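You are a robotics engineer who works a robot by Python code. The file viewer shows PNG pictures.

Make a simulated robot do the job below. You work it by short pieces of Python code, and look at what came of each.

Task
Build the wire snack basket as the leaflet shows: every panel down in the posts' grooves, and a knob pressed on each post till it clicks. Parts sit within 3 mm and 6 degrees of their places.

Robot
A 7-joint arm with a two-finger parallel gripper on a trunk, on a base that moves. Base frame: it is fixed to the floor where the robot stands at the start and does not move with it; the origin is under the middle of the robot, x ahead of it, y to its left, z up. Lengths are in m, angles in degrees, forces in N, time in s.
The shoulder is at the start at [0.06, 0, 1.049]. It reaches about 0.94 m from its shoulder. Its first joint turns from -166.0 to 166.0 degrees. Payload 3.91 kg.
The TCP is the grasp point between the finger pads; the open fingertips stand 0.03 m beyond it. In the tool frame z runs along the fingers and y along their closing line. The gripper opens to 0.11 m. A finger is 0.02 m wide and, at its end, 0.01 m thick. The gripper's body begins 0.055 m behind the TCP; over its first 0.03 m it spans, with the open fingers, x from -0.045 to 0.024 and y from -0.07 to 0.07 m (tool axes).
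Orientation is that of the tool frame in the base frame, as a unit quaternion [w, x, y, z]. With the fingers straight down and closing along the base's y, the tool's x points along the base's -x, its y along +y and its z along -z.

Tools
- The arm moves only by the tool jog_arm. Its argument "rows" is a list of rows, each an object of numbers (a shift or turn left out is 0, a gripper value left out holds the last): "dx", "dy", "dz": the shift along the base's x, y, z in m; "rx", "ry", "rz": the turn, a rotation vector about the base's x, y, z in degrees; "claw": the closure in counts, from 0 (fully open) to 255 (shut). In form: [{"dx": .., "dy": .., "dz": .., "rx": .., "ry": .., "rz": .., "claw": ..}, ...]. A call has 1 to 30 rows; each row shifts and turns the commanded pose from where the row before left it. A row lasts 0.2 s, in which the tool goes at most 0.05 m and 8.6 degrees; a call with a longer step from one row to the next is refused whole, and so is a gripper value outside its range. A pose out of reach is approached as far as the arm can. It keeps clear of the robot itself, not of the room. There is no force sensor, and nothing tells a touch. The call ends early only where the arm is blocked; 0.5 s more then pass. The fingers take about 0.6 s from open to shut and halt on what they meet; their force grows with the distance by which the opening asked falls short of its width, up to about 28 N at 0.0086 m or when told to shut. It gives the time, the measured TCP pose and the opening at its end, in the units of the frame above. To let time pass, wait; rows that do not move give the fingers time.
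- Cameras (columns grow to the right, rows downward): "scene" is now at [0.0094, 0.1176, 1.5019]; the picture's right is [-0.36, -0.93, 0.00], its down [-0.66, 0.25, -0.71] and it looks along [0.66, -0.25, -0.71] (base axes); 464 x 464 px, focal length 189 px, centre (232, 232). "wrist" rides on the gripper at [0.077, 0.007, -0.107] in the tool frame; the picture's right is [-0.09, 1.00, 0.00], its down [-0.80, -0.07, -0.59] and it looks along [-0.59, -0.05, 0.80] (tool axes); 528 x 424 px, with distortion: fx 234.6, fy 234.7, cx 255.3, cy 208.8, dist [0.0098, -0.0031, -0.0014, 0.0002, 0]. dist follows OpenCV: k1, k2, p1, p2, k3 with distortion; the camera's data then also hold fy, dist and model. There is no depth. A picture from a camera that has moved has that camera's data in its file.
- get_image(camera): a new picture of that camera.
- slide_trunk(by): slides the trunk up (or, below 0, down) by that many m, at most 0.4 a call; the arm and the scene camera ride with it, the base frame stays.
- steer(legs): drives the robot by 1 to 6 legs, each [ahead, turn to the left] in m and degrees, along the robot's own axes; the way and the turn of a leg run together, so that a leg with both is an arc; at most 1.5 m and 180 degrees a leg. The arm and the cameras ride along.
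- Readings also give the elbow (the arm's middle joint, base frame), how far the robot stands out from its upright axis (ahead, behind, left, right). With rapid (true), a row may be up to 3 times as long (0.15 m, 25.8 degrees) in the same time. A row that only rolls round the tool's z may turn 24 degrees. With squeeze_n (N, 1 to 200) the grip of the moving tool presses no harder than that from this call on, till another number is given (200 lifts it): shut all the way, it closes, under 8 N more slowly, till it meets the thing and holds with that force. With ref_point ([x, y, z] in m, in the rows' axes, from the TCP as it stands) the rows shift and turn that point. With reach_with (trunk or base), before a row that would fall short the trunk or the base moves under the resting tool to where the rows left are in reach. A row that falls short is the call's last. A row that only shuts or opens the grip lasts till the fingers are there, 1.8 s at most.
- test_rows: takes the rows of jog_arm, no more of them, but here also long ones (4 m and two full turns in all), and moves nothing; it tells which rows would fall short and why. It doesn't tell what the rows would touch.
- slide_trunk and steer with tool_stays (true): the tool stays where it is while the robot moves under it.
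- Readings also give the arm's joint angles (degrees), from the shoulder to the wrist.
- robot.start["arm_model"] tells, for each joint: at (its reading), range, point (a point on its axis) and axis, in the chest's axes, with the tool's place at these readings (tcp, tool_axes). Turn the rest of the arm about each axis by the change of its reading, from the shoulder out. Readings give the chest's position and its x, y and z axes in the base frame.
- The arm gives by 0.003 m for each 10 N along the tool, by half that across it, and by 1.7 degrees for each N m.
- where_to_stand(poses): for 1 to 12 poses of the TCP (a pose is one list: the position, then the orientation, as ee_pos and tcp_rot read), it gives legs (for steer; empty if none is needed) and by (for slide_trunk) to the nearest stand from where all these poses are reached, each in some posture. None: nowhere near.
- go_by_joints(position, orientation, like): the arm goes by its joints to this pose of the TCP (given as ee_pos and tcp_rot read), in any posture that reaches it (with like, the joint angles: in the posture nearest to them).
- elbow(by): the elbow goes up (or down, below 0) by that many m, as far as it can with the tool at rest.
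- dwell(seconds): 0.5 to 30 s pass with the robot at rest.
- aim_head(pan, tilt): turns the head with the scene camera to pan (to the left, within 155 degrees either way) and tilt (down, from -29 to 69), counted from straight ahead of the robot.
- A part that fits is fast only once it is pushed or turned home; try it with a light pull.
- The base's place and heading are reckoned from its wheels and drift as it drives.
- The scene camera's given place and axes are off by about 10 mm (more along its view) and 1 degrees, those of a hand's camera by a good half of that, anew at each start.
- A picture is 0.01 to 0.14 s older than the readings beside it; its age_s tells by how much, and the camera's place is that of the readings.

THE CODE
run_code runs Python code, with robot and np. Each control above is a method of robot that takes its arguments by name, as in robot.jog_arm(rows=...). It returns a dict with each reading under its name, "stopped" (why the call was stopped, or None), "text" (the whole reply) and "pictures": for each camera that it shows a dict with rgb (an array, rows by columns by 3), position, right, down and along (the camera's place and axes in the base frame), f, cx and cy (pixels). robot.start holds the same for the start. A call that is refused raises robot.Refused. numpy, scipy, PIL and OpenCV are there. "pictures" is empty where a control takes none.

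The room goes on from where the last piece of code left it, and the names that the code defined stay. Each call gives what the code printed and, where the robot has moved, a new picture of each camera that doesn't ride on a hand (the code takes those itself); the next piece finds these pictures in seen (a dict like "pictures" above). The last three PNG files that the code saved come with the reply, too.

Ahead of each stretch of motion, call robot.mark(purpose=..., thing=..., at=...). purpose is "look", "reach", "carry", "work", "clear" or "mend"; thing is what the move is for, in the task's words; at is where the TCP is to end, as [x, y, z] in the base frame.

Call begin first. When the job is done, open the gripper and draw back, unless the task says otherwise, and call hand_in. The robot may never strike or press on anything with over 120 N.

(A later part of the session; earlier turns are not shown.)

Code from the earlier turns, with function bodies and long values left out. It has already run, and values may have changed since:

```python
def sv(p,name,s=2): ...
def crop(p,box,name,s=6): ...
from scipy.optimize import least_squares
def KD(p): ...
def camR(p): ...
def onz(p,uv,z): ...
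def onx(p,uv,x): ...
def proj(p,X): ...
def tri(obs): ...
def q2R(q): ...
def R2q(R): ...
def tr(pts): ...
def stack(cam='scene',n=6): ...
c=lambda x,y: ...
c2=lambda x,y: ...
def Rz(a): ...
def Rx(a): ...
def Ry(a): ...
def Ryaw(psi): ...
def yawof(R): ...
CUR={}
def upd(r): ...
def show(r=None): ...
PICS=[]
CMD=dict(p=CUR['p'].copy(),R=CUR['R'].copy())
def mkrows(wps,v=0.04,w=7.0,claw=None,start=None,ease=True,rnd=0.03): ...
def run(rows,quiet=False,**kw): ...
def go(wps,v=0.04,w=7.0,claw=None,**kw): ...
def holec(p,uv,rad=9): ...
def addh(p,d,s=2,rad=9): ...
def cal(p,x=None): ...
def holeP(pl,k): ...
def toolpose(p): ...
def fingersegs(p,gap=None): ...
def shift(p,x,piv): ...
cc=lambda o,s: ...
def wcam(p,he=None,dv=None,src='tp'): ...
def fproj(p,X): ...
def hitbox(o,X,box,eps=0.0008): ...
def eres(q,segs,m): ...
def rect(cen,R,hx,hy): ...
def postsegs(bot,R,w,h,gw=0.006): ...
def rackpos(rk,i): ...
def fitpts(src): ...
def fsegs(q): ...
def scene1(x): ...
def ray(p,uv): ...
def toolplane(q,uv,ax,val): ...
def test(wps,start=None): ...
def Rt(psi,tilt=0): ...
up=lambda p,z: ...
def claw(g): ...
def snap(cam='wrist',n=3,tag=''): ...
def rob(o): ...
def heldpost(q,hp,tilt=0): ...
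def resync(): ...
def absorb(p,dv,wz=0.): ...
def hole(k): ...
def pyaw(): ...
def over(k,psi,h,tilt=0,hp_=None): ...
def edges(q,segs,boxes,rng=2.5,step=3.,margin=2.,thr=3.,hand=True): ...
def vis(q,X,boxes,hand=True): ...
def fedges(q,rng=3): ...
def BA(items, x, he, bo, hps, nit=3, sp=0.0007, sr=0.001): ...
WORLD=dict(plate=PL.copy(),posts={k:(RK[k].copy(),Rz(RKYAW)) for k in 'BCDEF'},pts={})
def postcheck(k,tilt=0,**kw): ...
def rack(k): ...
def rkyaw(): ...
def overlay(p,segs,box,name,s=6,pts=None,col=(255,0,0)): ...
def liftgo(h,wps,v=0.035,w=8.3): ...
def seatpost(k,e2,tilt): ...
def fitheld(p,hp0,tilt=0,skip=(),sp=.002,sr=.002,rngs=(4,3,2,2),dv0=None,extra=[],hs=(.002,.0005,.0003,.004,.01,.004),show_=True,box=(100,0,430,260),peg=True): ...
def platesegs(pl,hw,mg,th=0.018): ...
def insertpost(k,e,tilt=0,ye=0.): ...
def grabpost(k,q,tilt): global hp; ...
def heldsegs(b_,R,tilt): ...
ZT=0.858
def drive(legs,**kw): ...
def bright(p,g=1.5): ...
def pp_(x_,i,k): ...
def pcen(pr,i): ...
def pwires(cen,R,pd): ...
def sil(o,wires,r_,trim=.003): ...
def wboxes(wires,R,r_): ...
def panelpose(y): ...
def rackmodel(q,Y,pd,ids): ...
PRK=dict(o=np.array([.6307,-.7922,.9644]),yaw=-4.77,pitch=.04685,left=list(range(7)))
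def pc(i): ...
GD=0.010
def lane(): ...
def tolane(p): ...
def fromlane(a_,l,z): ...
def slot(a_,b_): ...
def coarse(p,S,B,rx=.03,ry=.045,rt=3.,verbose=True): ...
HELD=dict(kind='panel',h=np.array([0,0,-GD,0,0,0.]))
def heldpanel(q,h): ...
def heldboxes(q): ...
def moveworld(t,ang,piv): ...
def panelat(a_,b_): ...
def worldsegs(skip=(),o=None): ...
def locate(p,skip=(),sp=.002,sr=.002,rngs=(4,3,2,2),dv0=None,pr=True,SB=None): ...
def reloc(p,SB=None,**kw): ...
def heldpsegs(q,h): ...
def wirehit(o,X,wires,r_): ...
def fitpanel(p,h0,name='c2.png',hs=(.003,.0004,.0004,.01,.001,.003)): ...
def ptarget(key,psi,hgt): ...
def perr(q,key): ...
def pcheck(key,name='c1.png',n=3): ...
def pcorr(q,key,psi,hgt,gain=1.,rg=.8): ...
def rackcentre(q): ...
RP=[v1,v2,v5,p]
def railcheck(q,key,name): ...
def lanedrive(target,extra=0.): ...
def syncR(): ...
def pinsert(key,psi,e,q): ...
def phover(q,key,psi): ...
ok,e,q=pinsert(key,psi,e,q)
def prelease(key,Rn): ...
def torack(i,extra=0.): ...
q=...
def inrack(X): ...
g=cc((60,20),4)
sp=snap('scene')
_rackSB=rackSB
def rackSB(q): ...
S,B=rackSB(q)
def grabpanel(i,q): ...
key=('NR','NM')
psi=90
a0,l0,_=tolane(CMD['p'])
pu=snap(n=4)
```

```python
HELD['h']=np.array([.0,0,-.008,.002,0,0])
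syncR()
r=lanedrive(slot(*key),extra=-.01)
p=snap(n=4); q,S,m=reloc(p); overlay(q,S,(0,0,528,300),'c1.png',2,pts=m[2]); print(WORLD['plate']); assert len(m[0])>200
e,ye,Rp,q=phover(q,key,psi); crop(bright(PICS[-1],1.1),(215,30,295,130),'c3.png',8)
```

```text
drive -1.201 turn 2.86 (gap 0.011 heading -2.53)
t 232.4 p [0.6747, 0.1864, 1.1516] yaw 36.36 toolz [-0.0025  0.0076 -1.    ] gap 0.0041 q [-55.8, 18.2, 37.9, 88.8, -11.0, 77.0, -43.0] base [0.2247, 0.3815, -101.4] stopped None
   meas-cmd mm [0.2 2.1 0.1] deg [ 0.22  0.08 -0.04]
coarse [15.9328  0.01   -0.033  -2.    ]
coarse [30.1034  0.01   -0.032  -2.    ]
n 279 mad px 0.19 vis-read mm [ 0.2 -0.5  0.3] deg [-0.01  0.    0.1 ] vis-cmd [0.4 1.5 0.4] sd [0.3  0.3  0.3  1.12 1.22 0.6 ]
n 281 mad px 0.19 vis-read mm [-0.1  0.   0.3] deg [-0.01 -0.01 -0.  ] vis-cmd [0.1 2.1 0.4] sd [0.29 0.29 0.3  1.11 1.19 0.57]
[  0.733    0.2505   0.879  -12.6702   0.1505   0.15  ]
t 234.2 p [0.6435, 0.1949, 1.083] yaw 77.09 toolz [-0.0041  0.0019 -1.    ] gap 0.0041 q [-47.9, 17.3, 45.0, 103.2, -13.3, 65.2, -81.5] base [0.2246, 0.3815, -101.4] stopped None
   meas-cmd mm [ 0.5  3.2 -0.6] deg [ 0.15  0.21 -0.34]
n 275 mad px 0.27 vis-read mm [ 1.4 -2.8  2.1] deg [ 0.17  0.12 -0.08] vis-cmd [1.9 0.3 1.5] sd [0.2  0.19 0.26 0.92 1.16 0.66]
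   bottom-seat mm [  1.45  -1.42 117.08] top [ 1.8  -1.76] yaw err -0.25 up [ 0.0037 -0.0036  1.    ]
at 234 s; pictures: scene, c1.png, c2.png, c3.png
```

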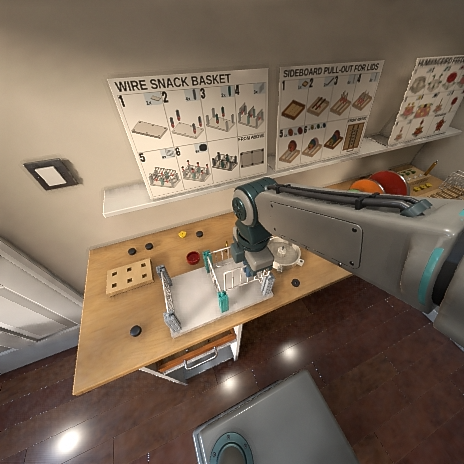

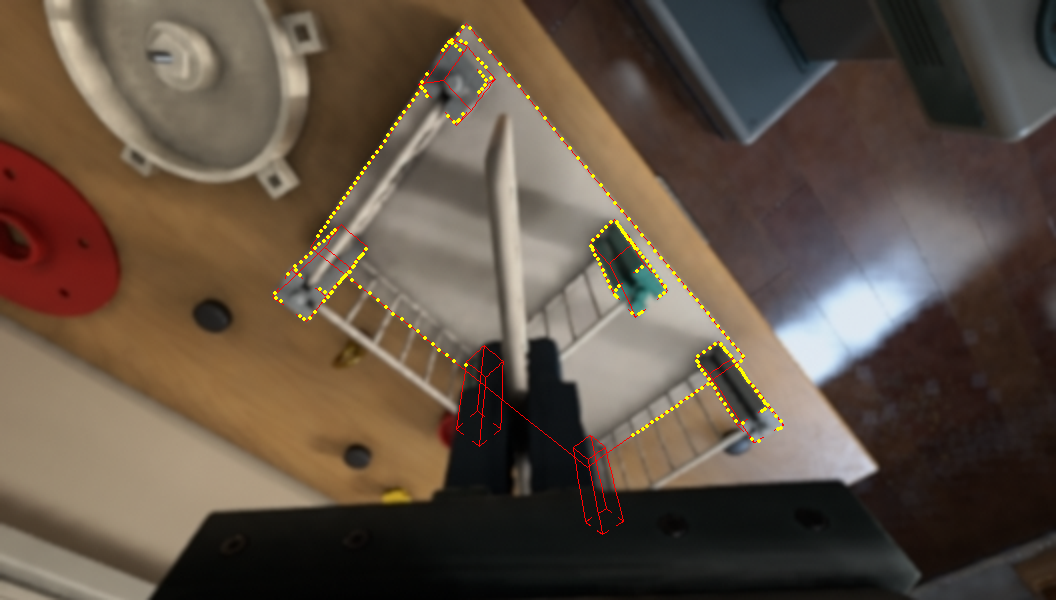

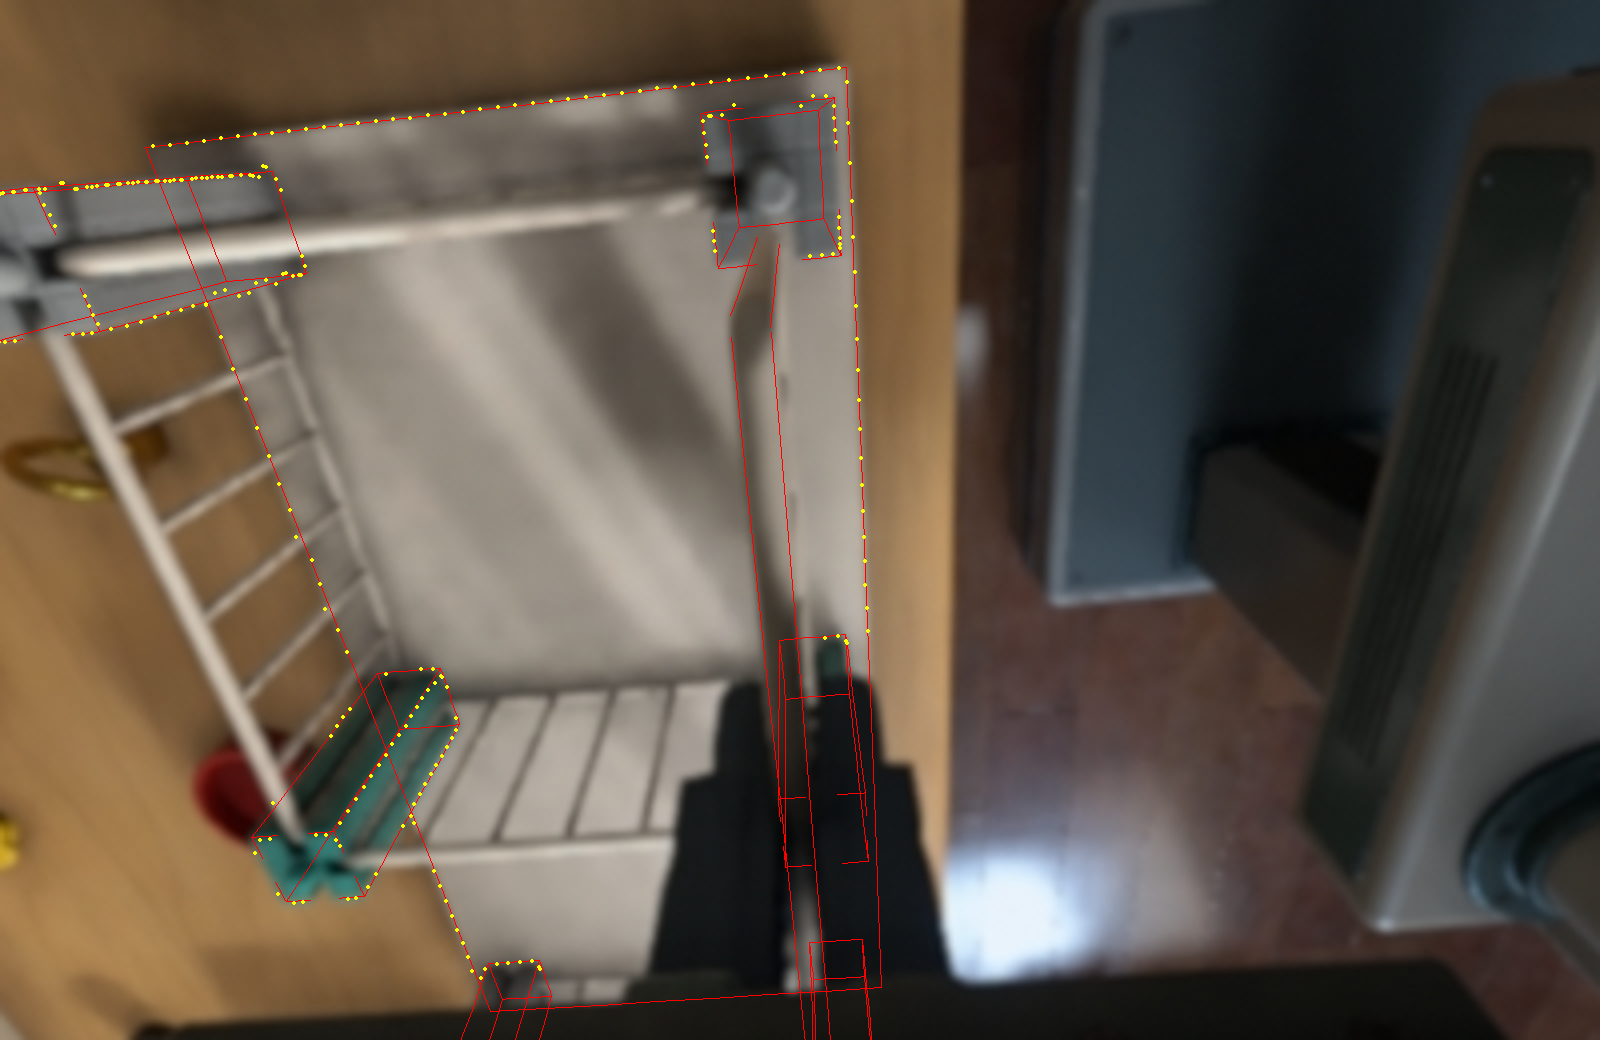

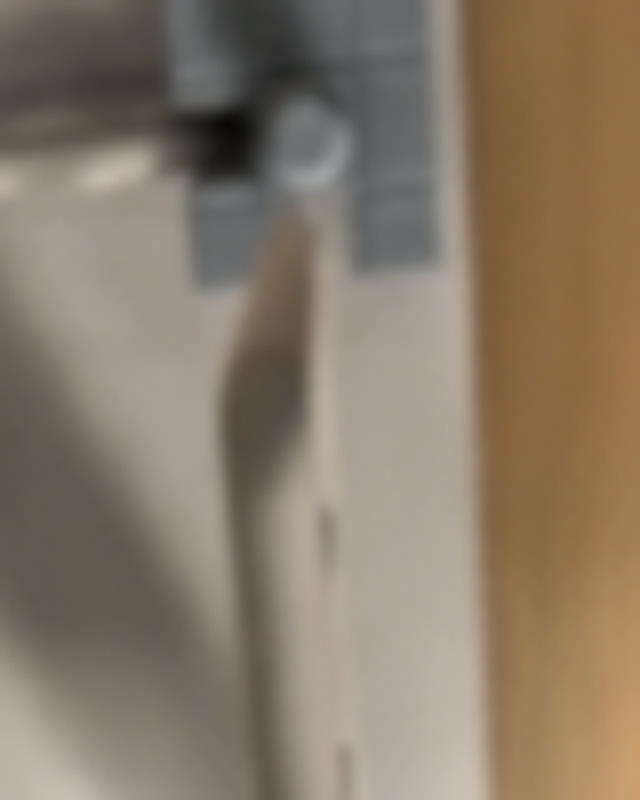

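```python
ok,e,q=pinsert(key,psi,e,q); print(ok)
def torack(i,a6=.28):
    robot.mark(purpose='reach',thing='wire panel',at=(pc(i)-[0,0,GD]).tolist())
    r=lanedrive(pc(6),tolane(CMD['p'])[0]-a6)
    p=snap(n=4); q,S,m=reloc(p,SB=rackSB); RP.append(p); overlay(bright(q),S,(0,20,400,260),'c1.png',4,pts=m[2]); syncR(); print('a6',tolane(pc(6))); return q
if ok:
    q=prelease(key,Rt(PRK['yaw']+40)); crop(PICS[-1],(0,0,528,300),'c2.png',2)
    q=torack(5)
```

```text
n 275 mad px 0.27 vis-read mm [ 1.3 -0.   1.3] deg [-0.01  0.1  -0.16] vis-cmd [1.  1.  1.4] sd [0.18 0.16 0.25 0.87 1.12 0.59]
   bottom-seat mm [ -0.53   0.33 109.91] top [-0.92  0.68] yaw err -0.20 up [-0.0042  0.0036  1.    ]
t 236.1 p [0.6409, 0.1956, 1.0551] yaw 77.34 toolz [ 0.0041 -0.0019 -1.    ] gap 0.0041 q [-48.5, 18.6, 44.4, 106.8, -15.0, 60.3, -79.9] base [0.2246, 0.3815, -101.4] stopped None
   meas-cmd mm [-0.8  2.5  0.5] deg [ 0.1  -0.09 -0.28]
n 274 mad px 0.27 vis-read mm [ 1.7 -1.   2. ] deg [ 0.03  0.16 -0.13] vis-cmd [0.9 1.4 2.4] sd [0.15 0.14 0.23 0.85 1.08 0.57]
   bottom-seat mm [-0.22  0.54 89.07] top [-0.58  0.76] yaw err -0.20 up [-0.0039  0.0023  1.    ]
n 264 mad px 0.23 vis-read mm [ 0.9 -0.3  1.7] deg [ 0.05  0.14 -0.19] vis-cmd [0.7 1.4 2.6] sd [0.09 0.08 0.29 0.77 0.96 0.45]
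   bottom-seat mm [-0.26  0.26 45.12] top [-0.63  0.47] yaw err -0.25 up [-0.0039  0.0022  1.    ]
t 238.7 p [0.6424, 0.195, 0.9701] yaw 77.09 toolz [ 0.0069 -0.0022 -1.    ] gap 0.0041 q [-52.5, 26.0, 40.5, 112.7, -22.5, 48.7, -73.6] base [0.2246, 0.3815, -101.5] stopped None
   meas-cmd mm [0.4 2.3 5.2] deg [ 0.09 -0.25 -0.53]
n 240 mad px 0.26 vis-read mm [ 0.9 -0.2 -0.1] deg [-0.15  0.08 -0.15] vis-cmd [1.3 2.  5. ] sd [0.05 0.04 0.18 0.69 0.74 0.41]
   bottom-seat mm [0.83 0.44 1.98] top [0.07 1.03] yaw err -0.29 up [-0.0081  0.0061  0.9999]
True
t 241.9 p [0.7039, 0.1829, 1.1291] yaw 27.43 toolz [-0.0034  0.0054 -1.    ] gap 0.0298 q [-60.8, 23.3, 34.6, 85.2, -13.2, 75.9, -32.5] base [0.2246, 0.3815, -101.4] stopped None
   meas-cmd mm [-0.5  2.  -0.9] deg [ 0.31  0.19 -0.22]
n 323 mad px 0.21 vis-read mm [ 0.5  0.3 -0.2] deg [-0.05 -0.01  0.02] vis-cmd [-0.   2.2 -1.1] sd [0.24 0.23 0.24 0.97 1.11 0.51]
drive 1.139 turn -1.71 (gap 0.002 heading 1.27)
t 247.8 p [0.4504, -0.9305, 1.1289] yaw 25.29 toolz [-0.0028  0.0035 -1.    ] gap 0.0298 q [-60.7, 23.3, 34.7, 85.3, -13.2, 75.8, -32.7] base [-0.0243, -0.7123, -104.0] stopped None
   meas-cmd mm [ 4.8  2.5 -0.5] deg [-0.02  0.04  0.39]
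coarse [15.6037  0.002   0.015   2.    ]
coarse [35.4859  0.003   0.016   1.25  ]
n 462 mad px 0.38 vis-read mm [-1.2 -0.9 -1.3] deg [-0.05  0.01  0.55] vis-cmd [ 3.6  1.6 -1.7] sd [0.45 0.27 0.21 1.09 1.71 1.04]
n 463 mad px 0.39 vis-read mm [-0.   0.  -1.3] deg [-0.06  0.    0.  ] vis-cmd [ 4.8  2.5 -1.8] sd [0.43 0.27 0.2  1.08 1.65 0.92]
a6 [0.2705 0.5684 0.9644]
at 248 s; pictures: scene, c2.png, c1.png
```

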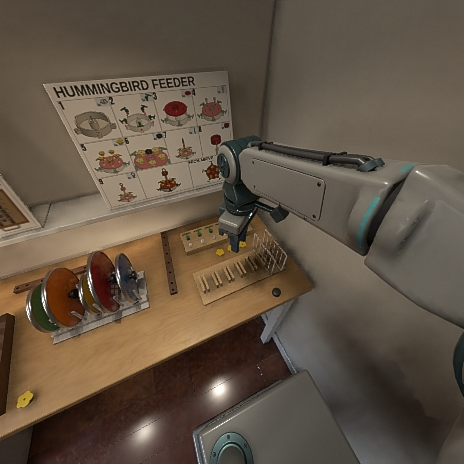

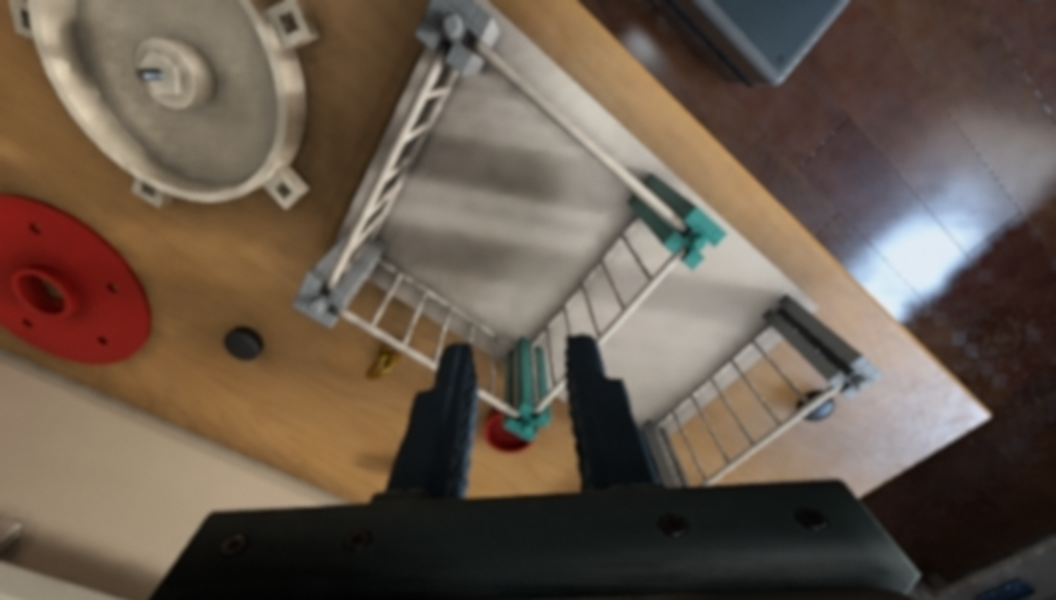

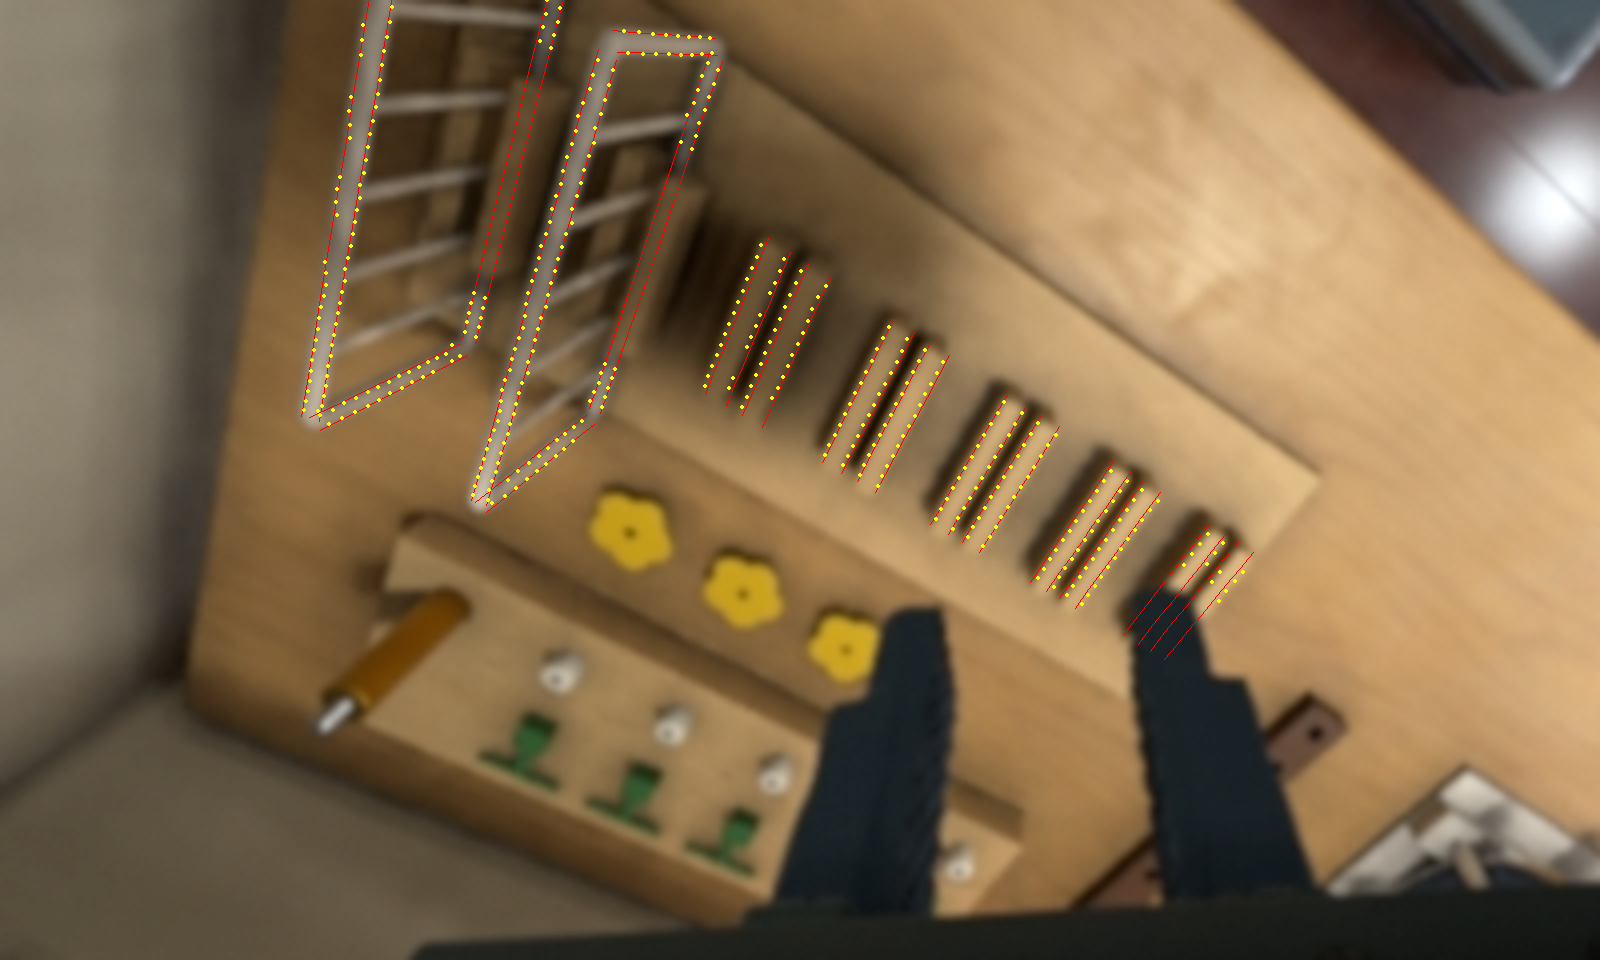

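```python
p=RP[-1]
q,S,m=locate(p,SB=_rackSB,rngs=(2,1.5,1.5),sp=.004,sr=np.array([.002,.002,.02]),dv0=p['dv'])
def cheeks(ck):
    S=[];R=Rz(PRK['yaw'])
    for i in range(7):
        if i not in PRK['left']:
            for sy in(-1,1):
                cen=up(pc(i),ck[0])+R@np.array([0,sy*ck[1]+ck[3],0]); rr=rect(cen,R,.028,ck[2]); S+=[rr[1],rr[3]]
    return S
ck=np.array([.884,.0072,.004,0])
for it in range(3):
    m=edges(q,cheeks(ck),[],rng=2); ck=least_squares(lambda y:np.r_[rob(eres(q,cheeks(y),m)/.6),y[3]/.0005],ck,x_scale=.01).x
print(ck,np.median(abs(eres(q,cheeks(ck),m))))
def rackSB(q):
    S,B=_rackSB(q); return S+cheeks(ck),B
absorb(p,p['dv']); q,S,m=locate(p,SB=rackSB,rngs=(1.5,1.5),dv0=p['dv']*[0,0,1,1,1,0])
pg=grabpanel(5,q)
key=('FL','FM'); psi=-90
robot.mark(purpose='carry',thing='wire panel',at=(slot(*key)+[0,0,.089]).tolist())
a0,l0,_=tolane(CMD['p'])
r=liftgo(.035,[(fromlane(a0-.01,l0-.01,1.075),CMD['R']),(fromlane(.12,.48,1.15),Rz(-45)@CMD['R'])])
pu=snap(n=4); h=fitpanel(pu,HELD['h'],'c2.png')
```

```text
n 256 mad px 0.20 vis-read mm [-0.   0.2 -0.2] deg [-0.01  0.02 -0.02] vis-cmd [ 4.7  2.7 -0.6] sd [0.46 0.3  0.46 1.14 1.72 1.09]
[ 0.8915  0.0071  0.0038 -0.0005] 0.09295229845087244
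n 459 mad px 0.14 vis-read mm [ 0.   0.  -0.2] deg [-0.02  0.03 -0.  ] vis-cmd [ 4.8  2.6 -0.6] sd [0.43 0.27 0.17 1.07 1.64 0.9 ]
coarse [14.6317  0.      0.      0.    ]
coarse [31.2287  0.     -0.002  -0.5   ]
n 548 mad px 0.17 vis-read mm [-0.2  2.2  0.1] deg [-0.15  0.08  0.05] vis-cmd [ 1.7  2.  -1.8] sd [0.14 0.08 0.18 0.89 1.46 0.96]
   to grip [ -0.2  -1.2 -44.5] [0.282, 0.25, 0.612, 0.258]
t 252.0 p [0.4704, -1.0669, 0.9557] yaw -11.59 toolz [ 0.0004  0.004  -1.    ] gap 0.0042 q [-60.1, 41.7, 21.4, 82.1, -16.1, 59.3, -7.5] base [-0.0243, -0.7123, -104.0] stopped None
   meas-cmd mm [ 0.8  1.6 -0.5] deg [0.22 0.03 0.09]
n 487 mad px 0.21 vis-read mm [ 0.9  0.8 -0.5] deg [-0.02  0.07  0.02] vis-cmd [ 1.7  2.4 -1.1] sd [0.09 0.07 0.14 0.92 1.3  1.18]
   rail in tool [-0.04 -0.37 -9.24]
t 255.0 p [0.4126, -0.9448, 1.149] yaw -56.62 toolz [ 0.0009  0.0018 -1.    ] gap 0.0044 q [-67.8, 15.6, 18.9, 89.5, -5.2, 75.7, 40.1] base [-0.0243, -0.7123, -104.0] stopped None
   meas-cmd mm [ 0.2  0.1 -1. ] deg [ 0.13 -0.01  0.07]
held [-0.99  0.11 -9.21] [0.64 0.   0.4 ] near bottom [65.92 -0.47 85.79] far bottom [-67.88  -1.42  85.79] res [None, 0.0, -0.3, 0.01, -0.31, None, -0.64, 0.34, 0.11]
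at 255 s; pictures: scene, c1.png, c2.png
```

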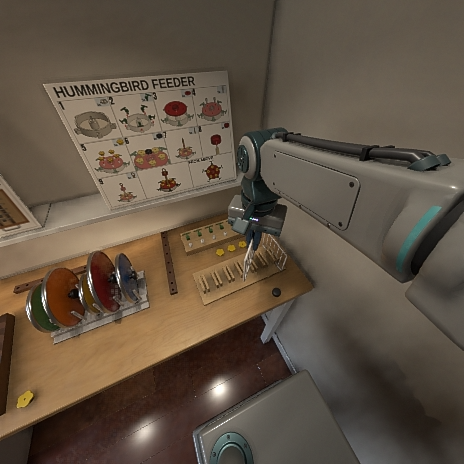

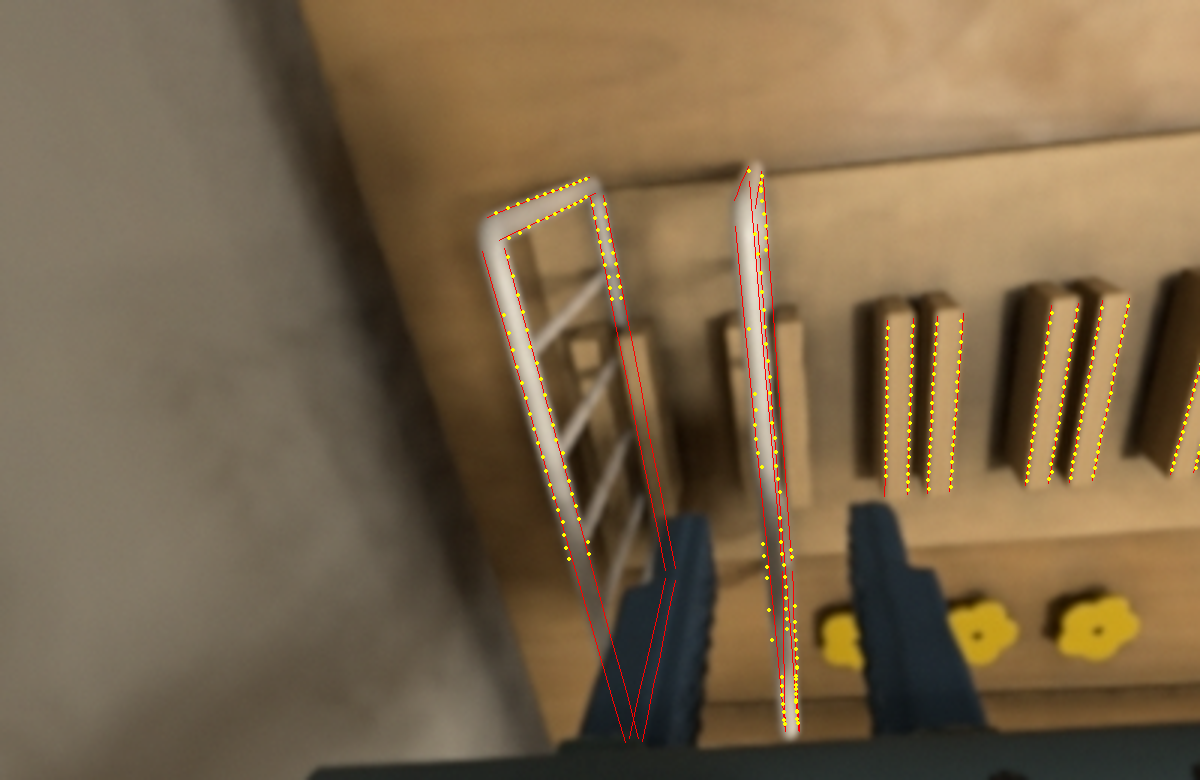

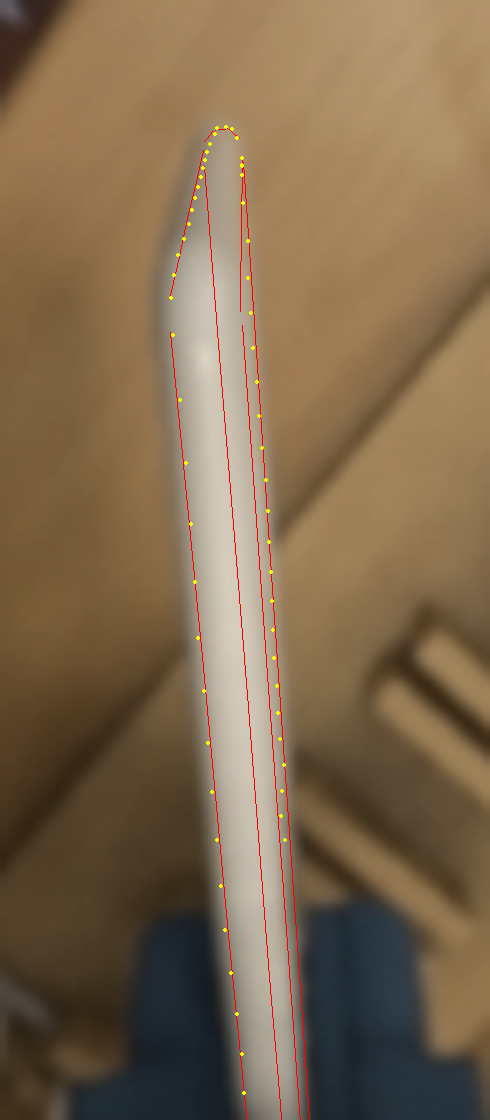

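```python
HELD['h']=np.array([-.0003,0,-.0092,.001,0,0])
syncR()
r=lanedrive(slot(*key),extra=.02)
p=snap(n=4); q,S,m=reloc(p); overlay(q,S,(0,0,528,300),'c1.png',2,pts=m[2]); print(WORLD['plate']); assert len(m[0])>200
e,ye,Rp,q=phover(q,key,psi); crop(bright(PICS[-1],1.1),(215,30,295,130),'c3.png',8)
```

```text
drive -1.285 turn 2.83 (gap 0.004 heading -2.04)
t 261.5 p [0.6979, 0.3144, 1.1509] yaw -54.67 toolz [ 0.  0. -1.] gap 0.0044 q [-67.8, 15.6, 18.9, 89.5, -5.2, 75.7, 40.0] base [0.2548, 0.5357, -102.4] stopped None
   meas-cmd mm [-0.1 -1.1  1.6] deg [-0.06  0.05  0.37]
coarse [12.6245  0.01   -0.033  -2.    ]
coarse [27.1655  0.012  -0.032  -2.    ]
n 262 mad px 0.18 vis-read mm [ 0.1 -0.1 -0.7] deg [-0.02 -0.04  0.03] vis-cmd [ 0.  -1.2  0.9] sd [0.3  0.28 0.28 1.09 1.23 0.67]
n 261 mad px 0.18 vis-read mm [-0.  -0.  -0.7] deg [-0.02 -0.04 -0.  ] vis-cmd [-0.1 -1.1  0.9] sd [0.29 0.28 0.28 1.09 1.22 0.63]
[  0.7329   0.2379   0.879  -13.9891   0.1505   0.15  ]
t 263.5 p [0.8233, 0.2928, 1.0824] yaw -103.97 toolz [ 0.0019  0.004  -1.    ] gap 0.0044 q [-79.4, 37.4, 9.6, 65.7, -5.8, 77.2, 90.0] base [0.2548, 0.5356, -102.4] stopped None
   meas-cmd mm [-0.9 -1.1  0.4] deg [0.24 0.09 0.39]
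n 257 mad px 0.15 vis-read mm [ 1.8 -1.   1.3] deg [0.01 0.02 0.02] vis-cmd [ 0.8 -2.   1.8] sd [0.2  0.19 0.24 0.91 1.13 0.65]
   bottom-seat mm [  0.88  -0.57 116.93] top [ 0.9  -0.97] yaw err 0.08 up [ 0.0001 -0.0042  1.    ]
at 264 s; pictures: scene, c1.png, c2.png, c3.png
```

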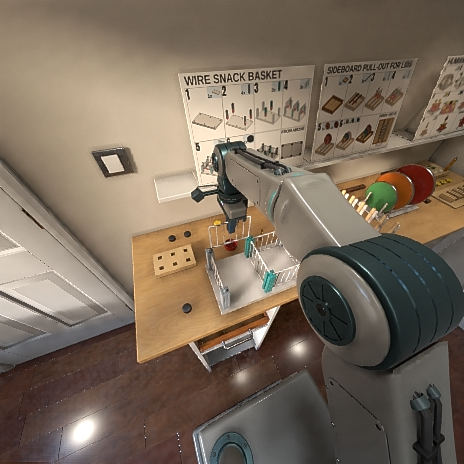

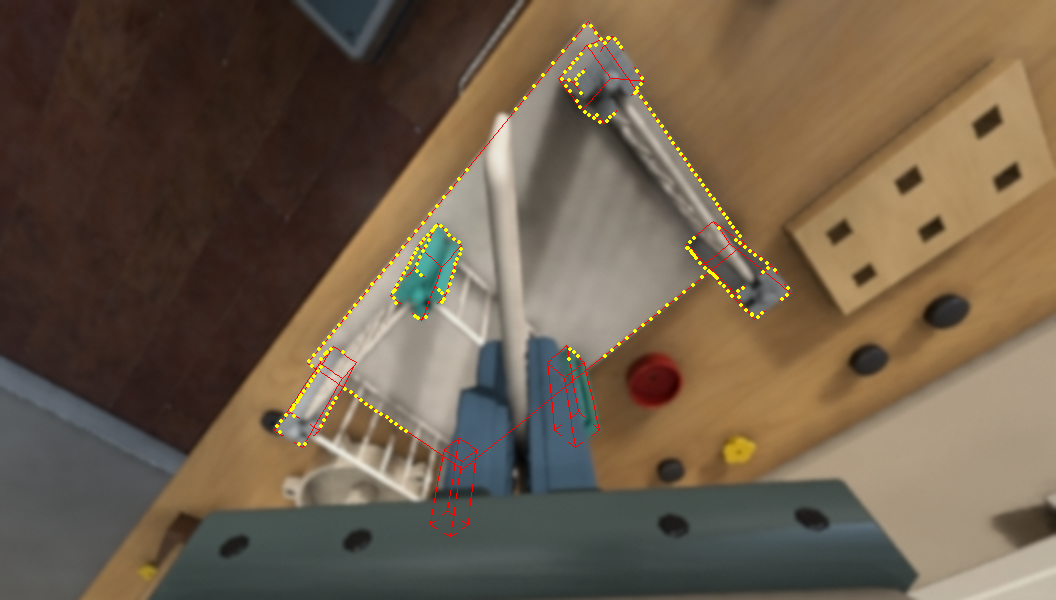

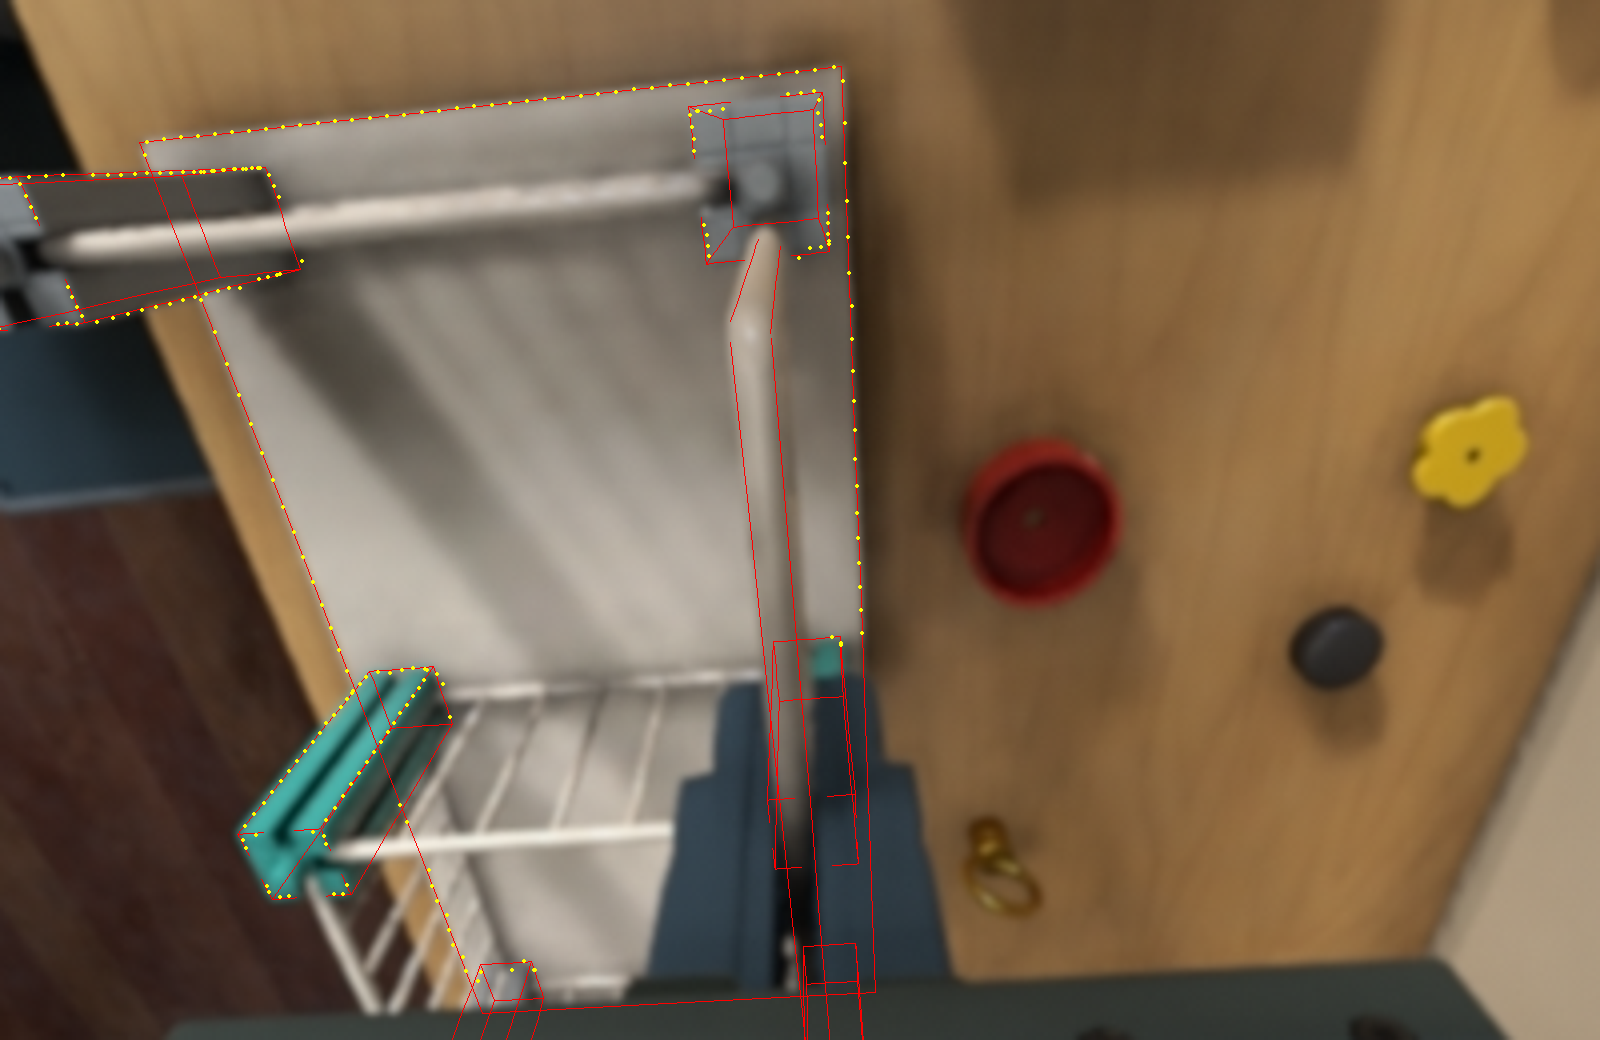

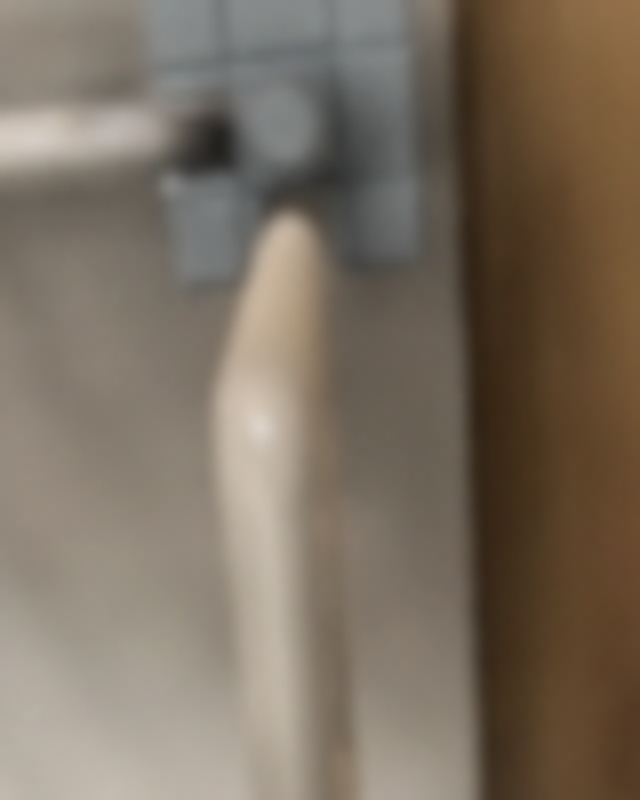

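```python
ok,e,q=pinsert(key,psi,e,q); print(ok)
if ok:
    q=prelease(key,Rt(PRK['yaw']-35)); crop(PICS[-1],(0,0,528,300),'c2.png',2)
    q=torack(6,.29)
```

```text
t 265.2 p [0.8237, 0.2965, 1.0529] yaw -103.81 toolz [ 0.0019  0.004  -1.    ] gap 0.0044 q [-79.4, 38.2, 9.5, 69.2, -5.9, 73.0, 90.3] base [0.2547, 0.5356, -102.4] stopped None
   meas-cmd mm [ 0.2  2.2 -0.1] deg [0.23 0.09 0.55]
n 284 mad px 0.21 vis-read mm [ 1.2 -3.   1.3] deg [ 0.04  0.06 -0.01] vis-cmd [ 1.4 -0.8  1.2] sd [0.16 0.13 0.21 0.79 1.05 0.54]
   bottom-seat mm [ 0.82  1.07 87.42] top [0.78 0.71] yaw err 0.20 up [-0.0004 -0.0038  1.    ]
n 251 mad px 0.14 vis-read mm [ 1.  -1.4  1.2] deg [-0.05  0.01 -0.04] vis-cmd [ 1.5 -0.6  1.7] sd [0.1  0.09 0.26 0.78 0.96 0.45]
   bottom-seat mm [ 0.49  0.66 45.54] top [0.49 0.32] yaw err 0.21 up [ 0.     -0.0036  1.    ]
t 267.7 p [0.8227, 0.2945, 0.9702] yaw -103.65 toolz [ 0.006   0.0021 -1.    ] gap 0.0044 q [-79.4, 42.2, 8.9, 76.4, -6.5, 61.7, 90.7] base [0.2548, 0.5356, -102.4] stopped None
   meas-cmd mm [-0.2  1.1  5.6] deg [ 0.12 -0.14  0.71]
n 219 mad px 0.18 vis-read mm [ 1.4 -1.8  0.2] deg [ 0.01  0.06 -0.17] vis-cmd [ 1.2 -0.7  5.8] sd [0.06 0.09 0.23 0.86 0.91 0.48]
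   bottom-seat mm [0.25 0.23 3.55] top [-0.1  -0.07] yaw err 0.17 up [-0.0037 -0.0032  1.    ]
True
t 271.1 p [0.728, 0.3151, 1.1297] yaw -48.31 toolz [-0.0006 -0.0063 -1.    ] gap 0.0302 q [-67.7, 20.7, 21.9, 86.2, -8.2, 74.4, 36.8] base [0.2548, 0.5356, -102.4] stopped None
   meas-cmd mm [-0.3  0.9 -0.3] deg [-0.36  0.04  0.36]
n 327 mad px 0.18 vis-read mm [-1.4 -2.   0.7] deg [0.06 0.02 0.04] vis-cmd [-1.7 -1.2  0.4] sd [0.24 0.26 0.25 1.07 1.08 0.5 ]
drive 1.288 turn -1.80 (gap 0.013 heading 1.59)
t 277.4 p [0.4481, -0.9192, 1.1294] yaw -50.82 toolz [ 0.001  -0.0071 -1.    ] gap 0.0302 q [-67.8, 20.8, 21.8, 86.2, -8.2, 74.5, 36.8] base [-0.0132, -0.686, -104.5] stopped None
   meas-cmd mm [-3.6  4.8 -0.4] deg [-0.16 -0.1  -0.31]
coarse [11.1017  0.014   0.019   0.    ]
coarse [24.9002  0.014   0.017   1.    ]
n 287 mad px 0.11 vis-read mm [-1.6  0.1 -0.5] deg [-0.01  0.02  0.57] vis-cmd [-5.2  4.8 -0.9] sd [0.82 0.42 0.29 1.73 1.88 3.38]
n 287 mad px 0.11 vis-read mm [-0.  -0.  -0.5] deg [-0.01  0.02  0.  ] vis-cmd [-3.6  4.8 -0.9] sd [0.54 0.41 0.28 1.69 1.83 1.7 ]
a6 [0.305  0.5477 0.9644]
at 277 s; pictures: scene, c2.png, c1.png
```

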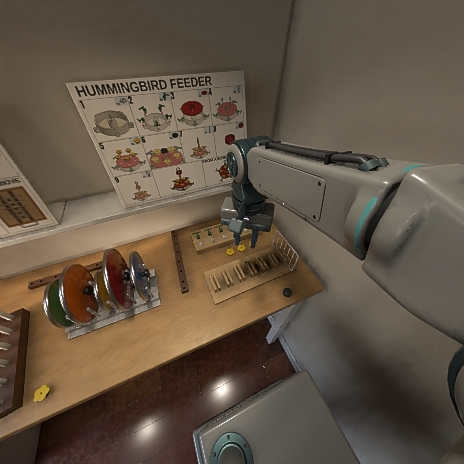

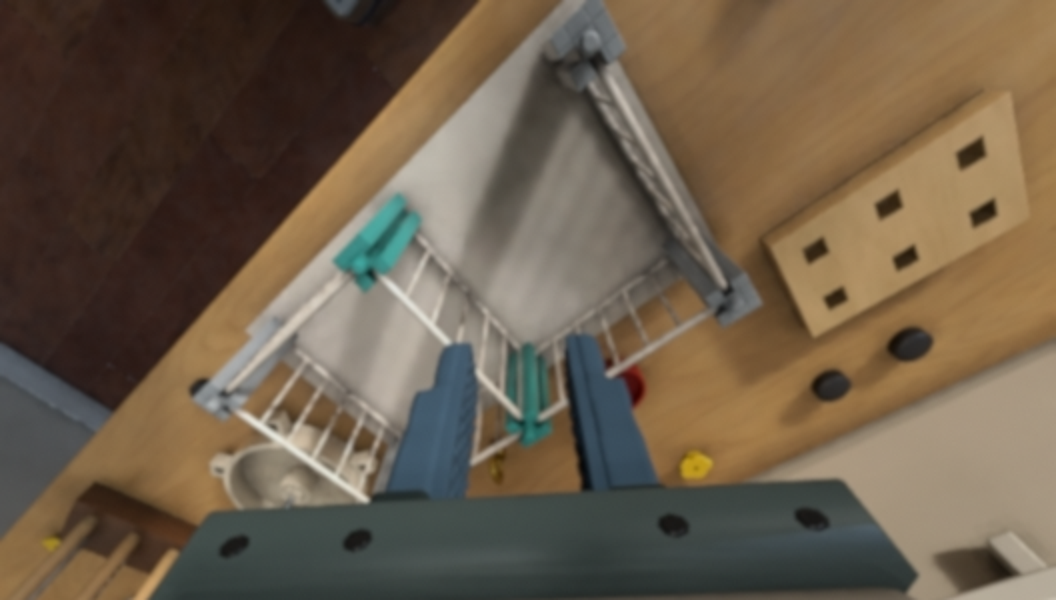

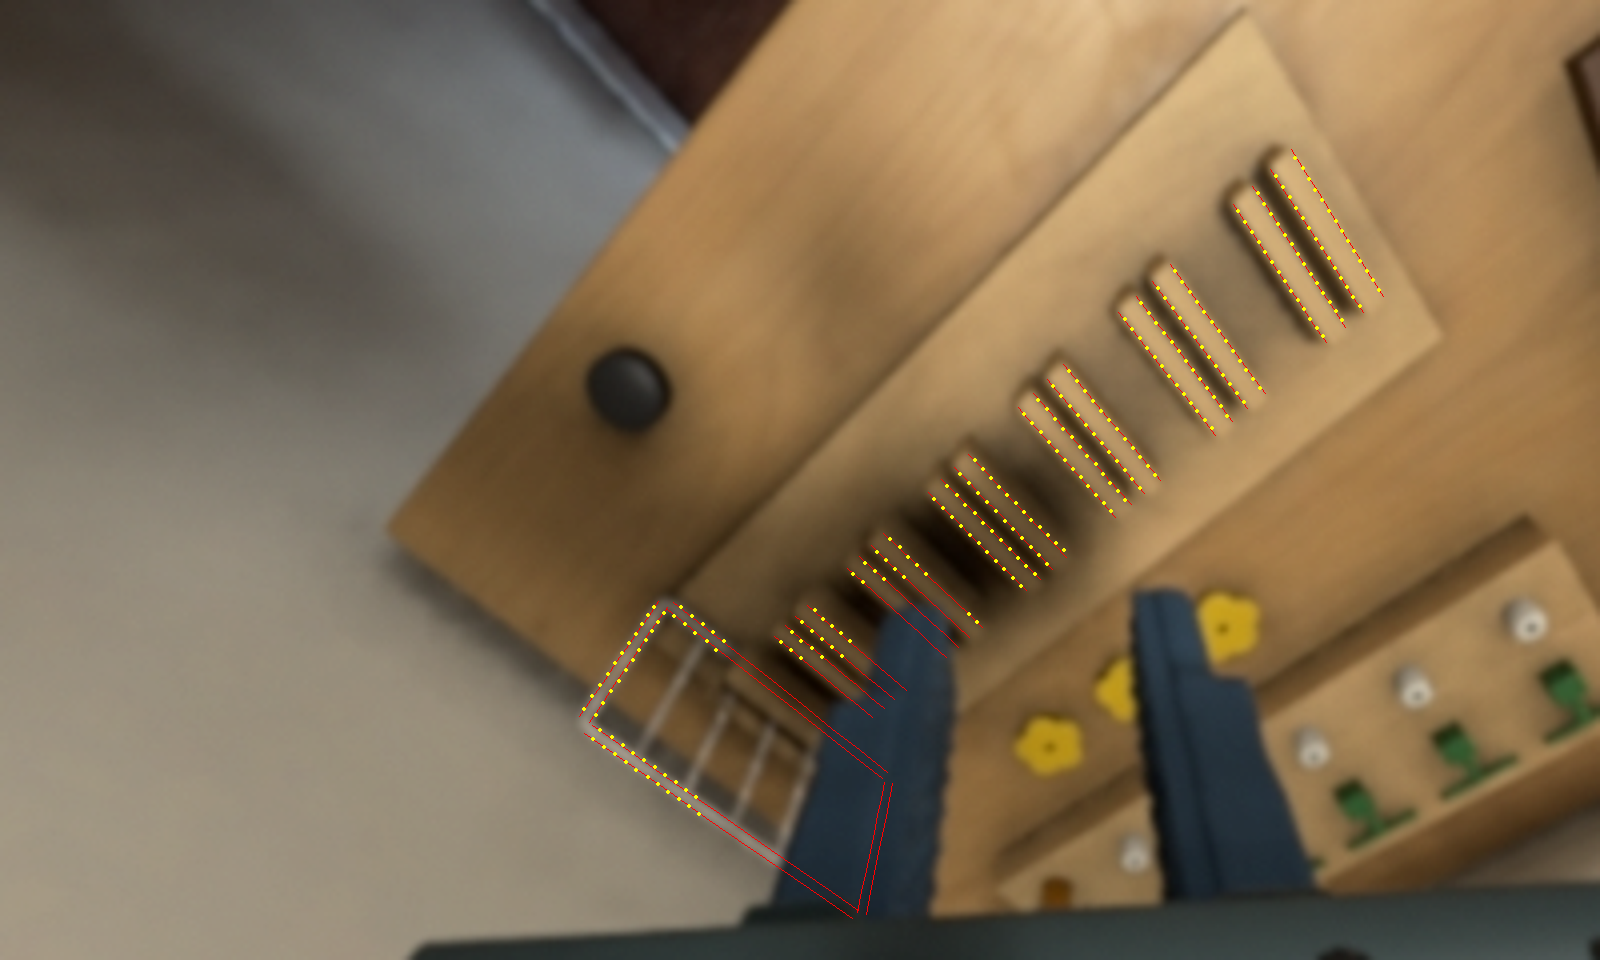

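```python
import inspect
print(tolane(CMD['p']), tolane(pc(6)), PRK, yawof(CMD['R']))
sv(bright(RP[-1]),'c1.png') if False else None
```

```text
[0.1114 0.5064 1.1295] [0.305  0.5477 0.9644] {'o': array([ 0.505 , -0.8448,  0.9644]), 'yaw': np.float64(-13.231742189106455), 'pitch': 0.04685, 'left': [6]} -50.73058049525673
at 277 s; pictures: none, as the robot has not moved
```

```python
Rg=Rt(PRK['yaw']); dR=Rg@q['TR'].T; d=pc(6)+[0,0,.036]-q['T']; R=dR@CMD['R']
wps=[(CMD['p']+d*[.65,.65,.35],R),(CMD['p']+d*[.95,.95,.78],R),(CMD['p']+d,R)]
test(wps+[(CMD['p']+d-[0,0,.046],R)])
robot.mark(purpose='reach',thing='wire panel',at=(pc(6)-[0,0,GD]).tolist())
r=go(wps,v=0.028,w=8.3,claw=claw(0.03))
p=snap(); S,B=rackSB(wcam(p)); best,piv=coarse(p,S,B,rx=.004,ry=.004,rt=0.)
q,S,m=locate(p,SB=rackSB,rngs=(2.2,2,1.5),dv0=np.r_[-best[:2],0,0,0,0]); RP.append(p)
overlay(bright(q),S,(0,0,400,260),'c1.png',3,pts=m[2])
d=pc(6)-[0,0,GD]-q['T']; print('   to grip',(d*1000).round(1),CUR['r']['stands out'])
```

```text
every row is in reach
t 279.9 p [0.4413, -1.1192, 1.0005] yaw -13.33 toolz [-0.0018  0.0022 -1.    ] gap 0.0302 q [-51.8, 41.3, 23.3, 75.2, -16.4, 66.9, -14.8] base [-0.0132, -0.6859, -104.5] stopped None
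   meas-cmd mm [-0.5  0.6 -0.5] deg [ 0.06  0.1  -0.19]
coarse [12.9857  0.      0.      0.    ]
coarse [26.5373  0.001  -0.001  -0.5   ]
n 460 mad px 0.17 vis-read mm [-4.   2.3 -1.2] deg [-0.04  0.03  0.05] vis-cmd [-4.5  2.9 -1.7] sd [0.57 0.16 0.34 1.31 1.69 1.09]
   to grip [  3.4  -1.5 -44.9] [0.365, 0.25, 0.599, 0.258]
at 280 s; pictures: scene, c1.png
```

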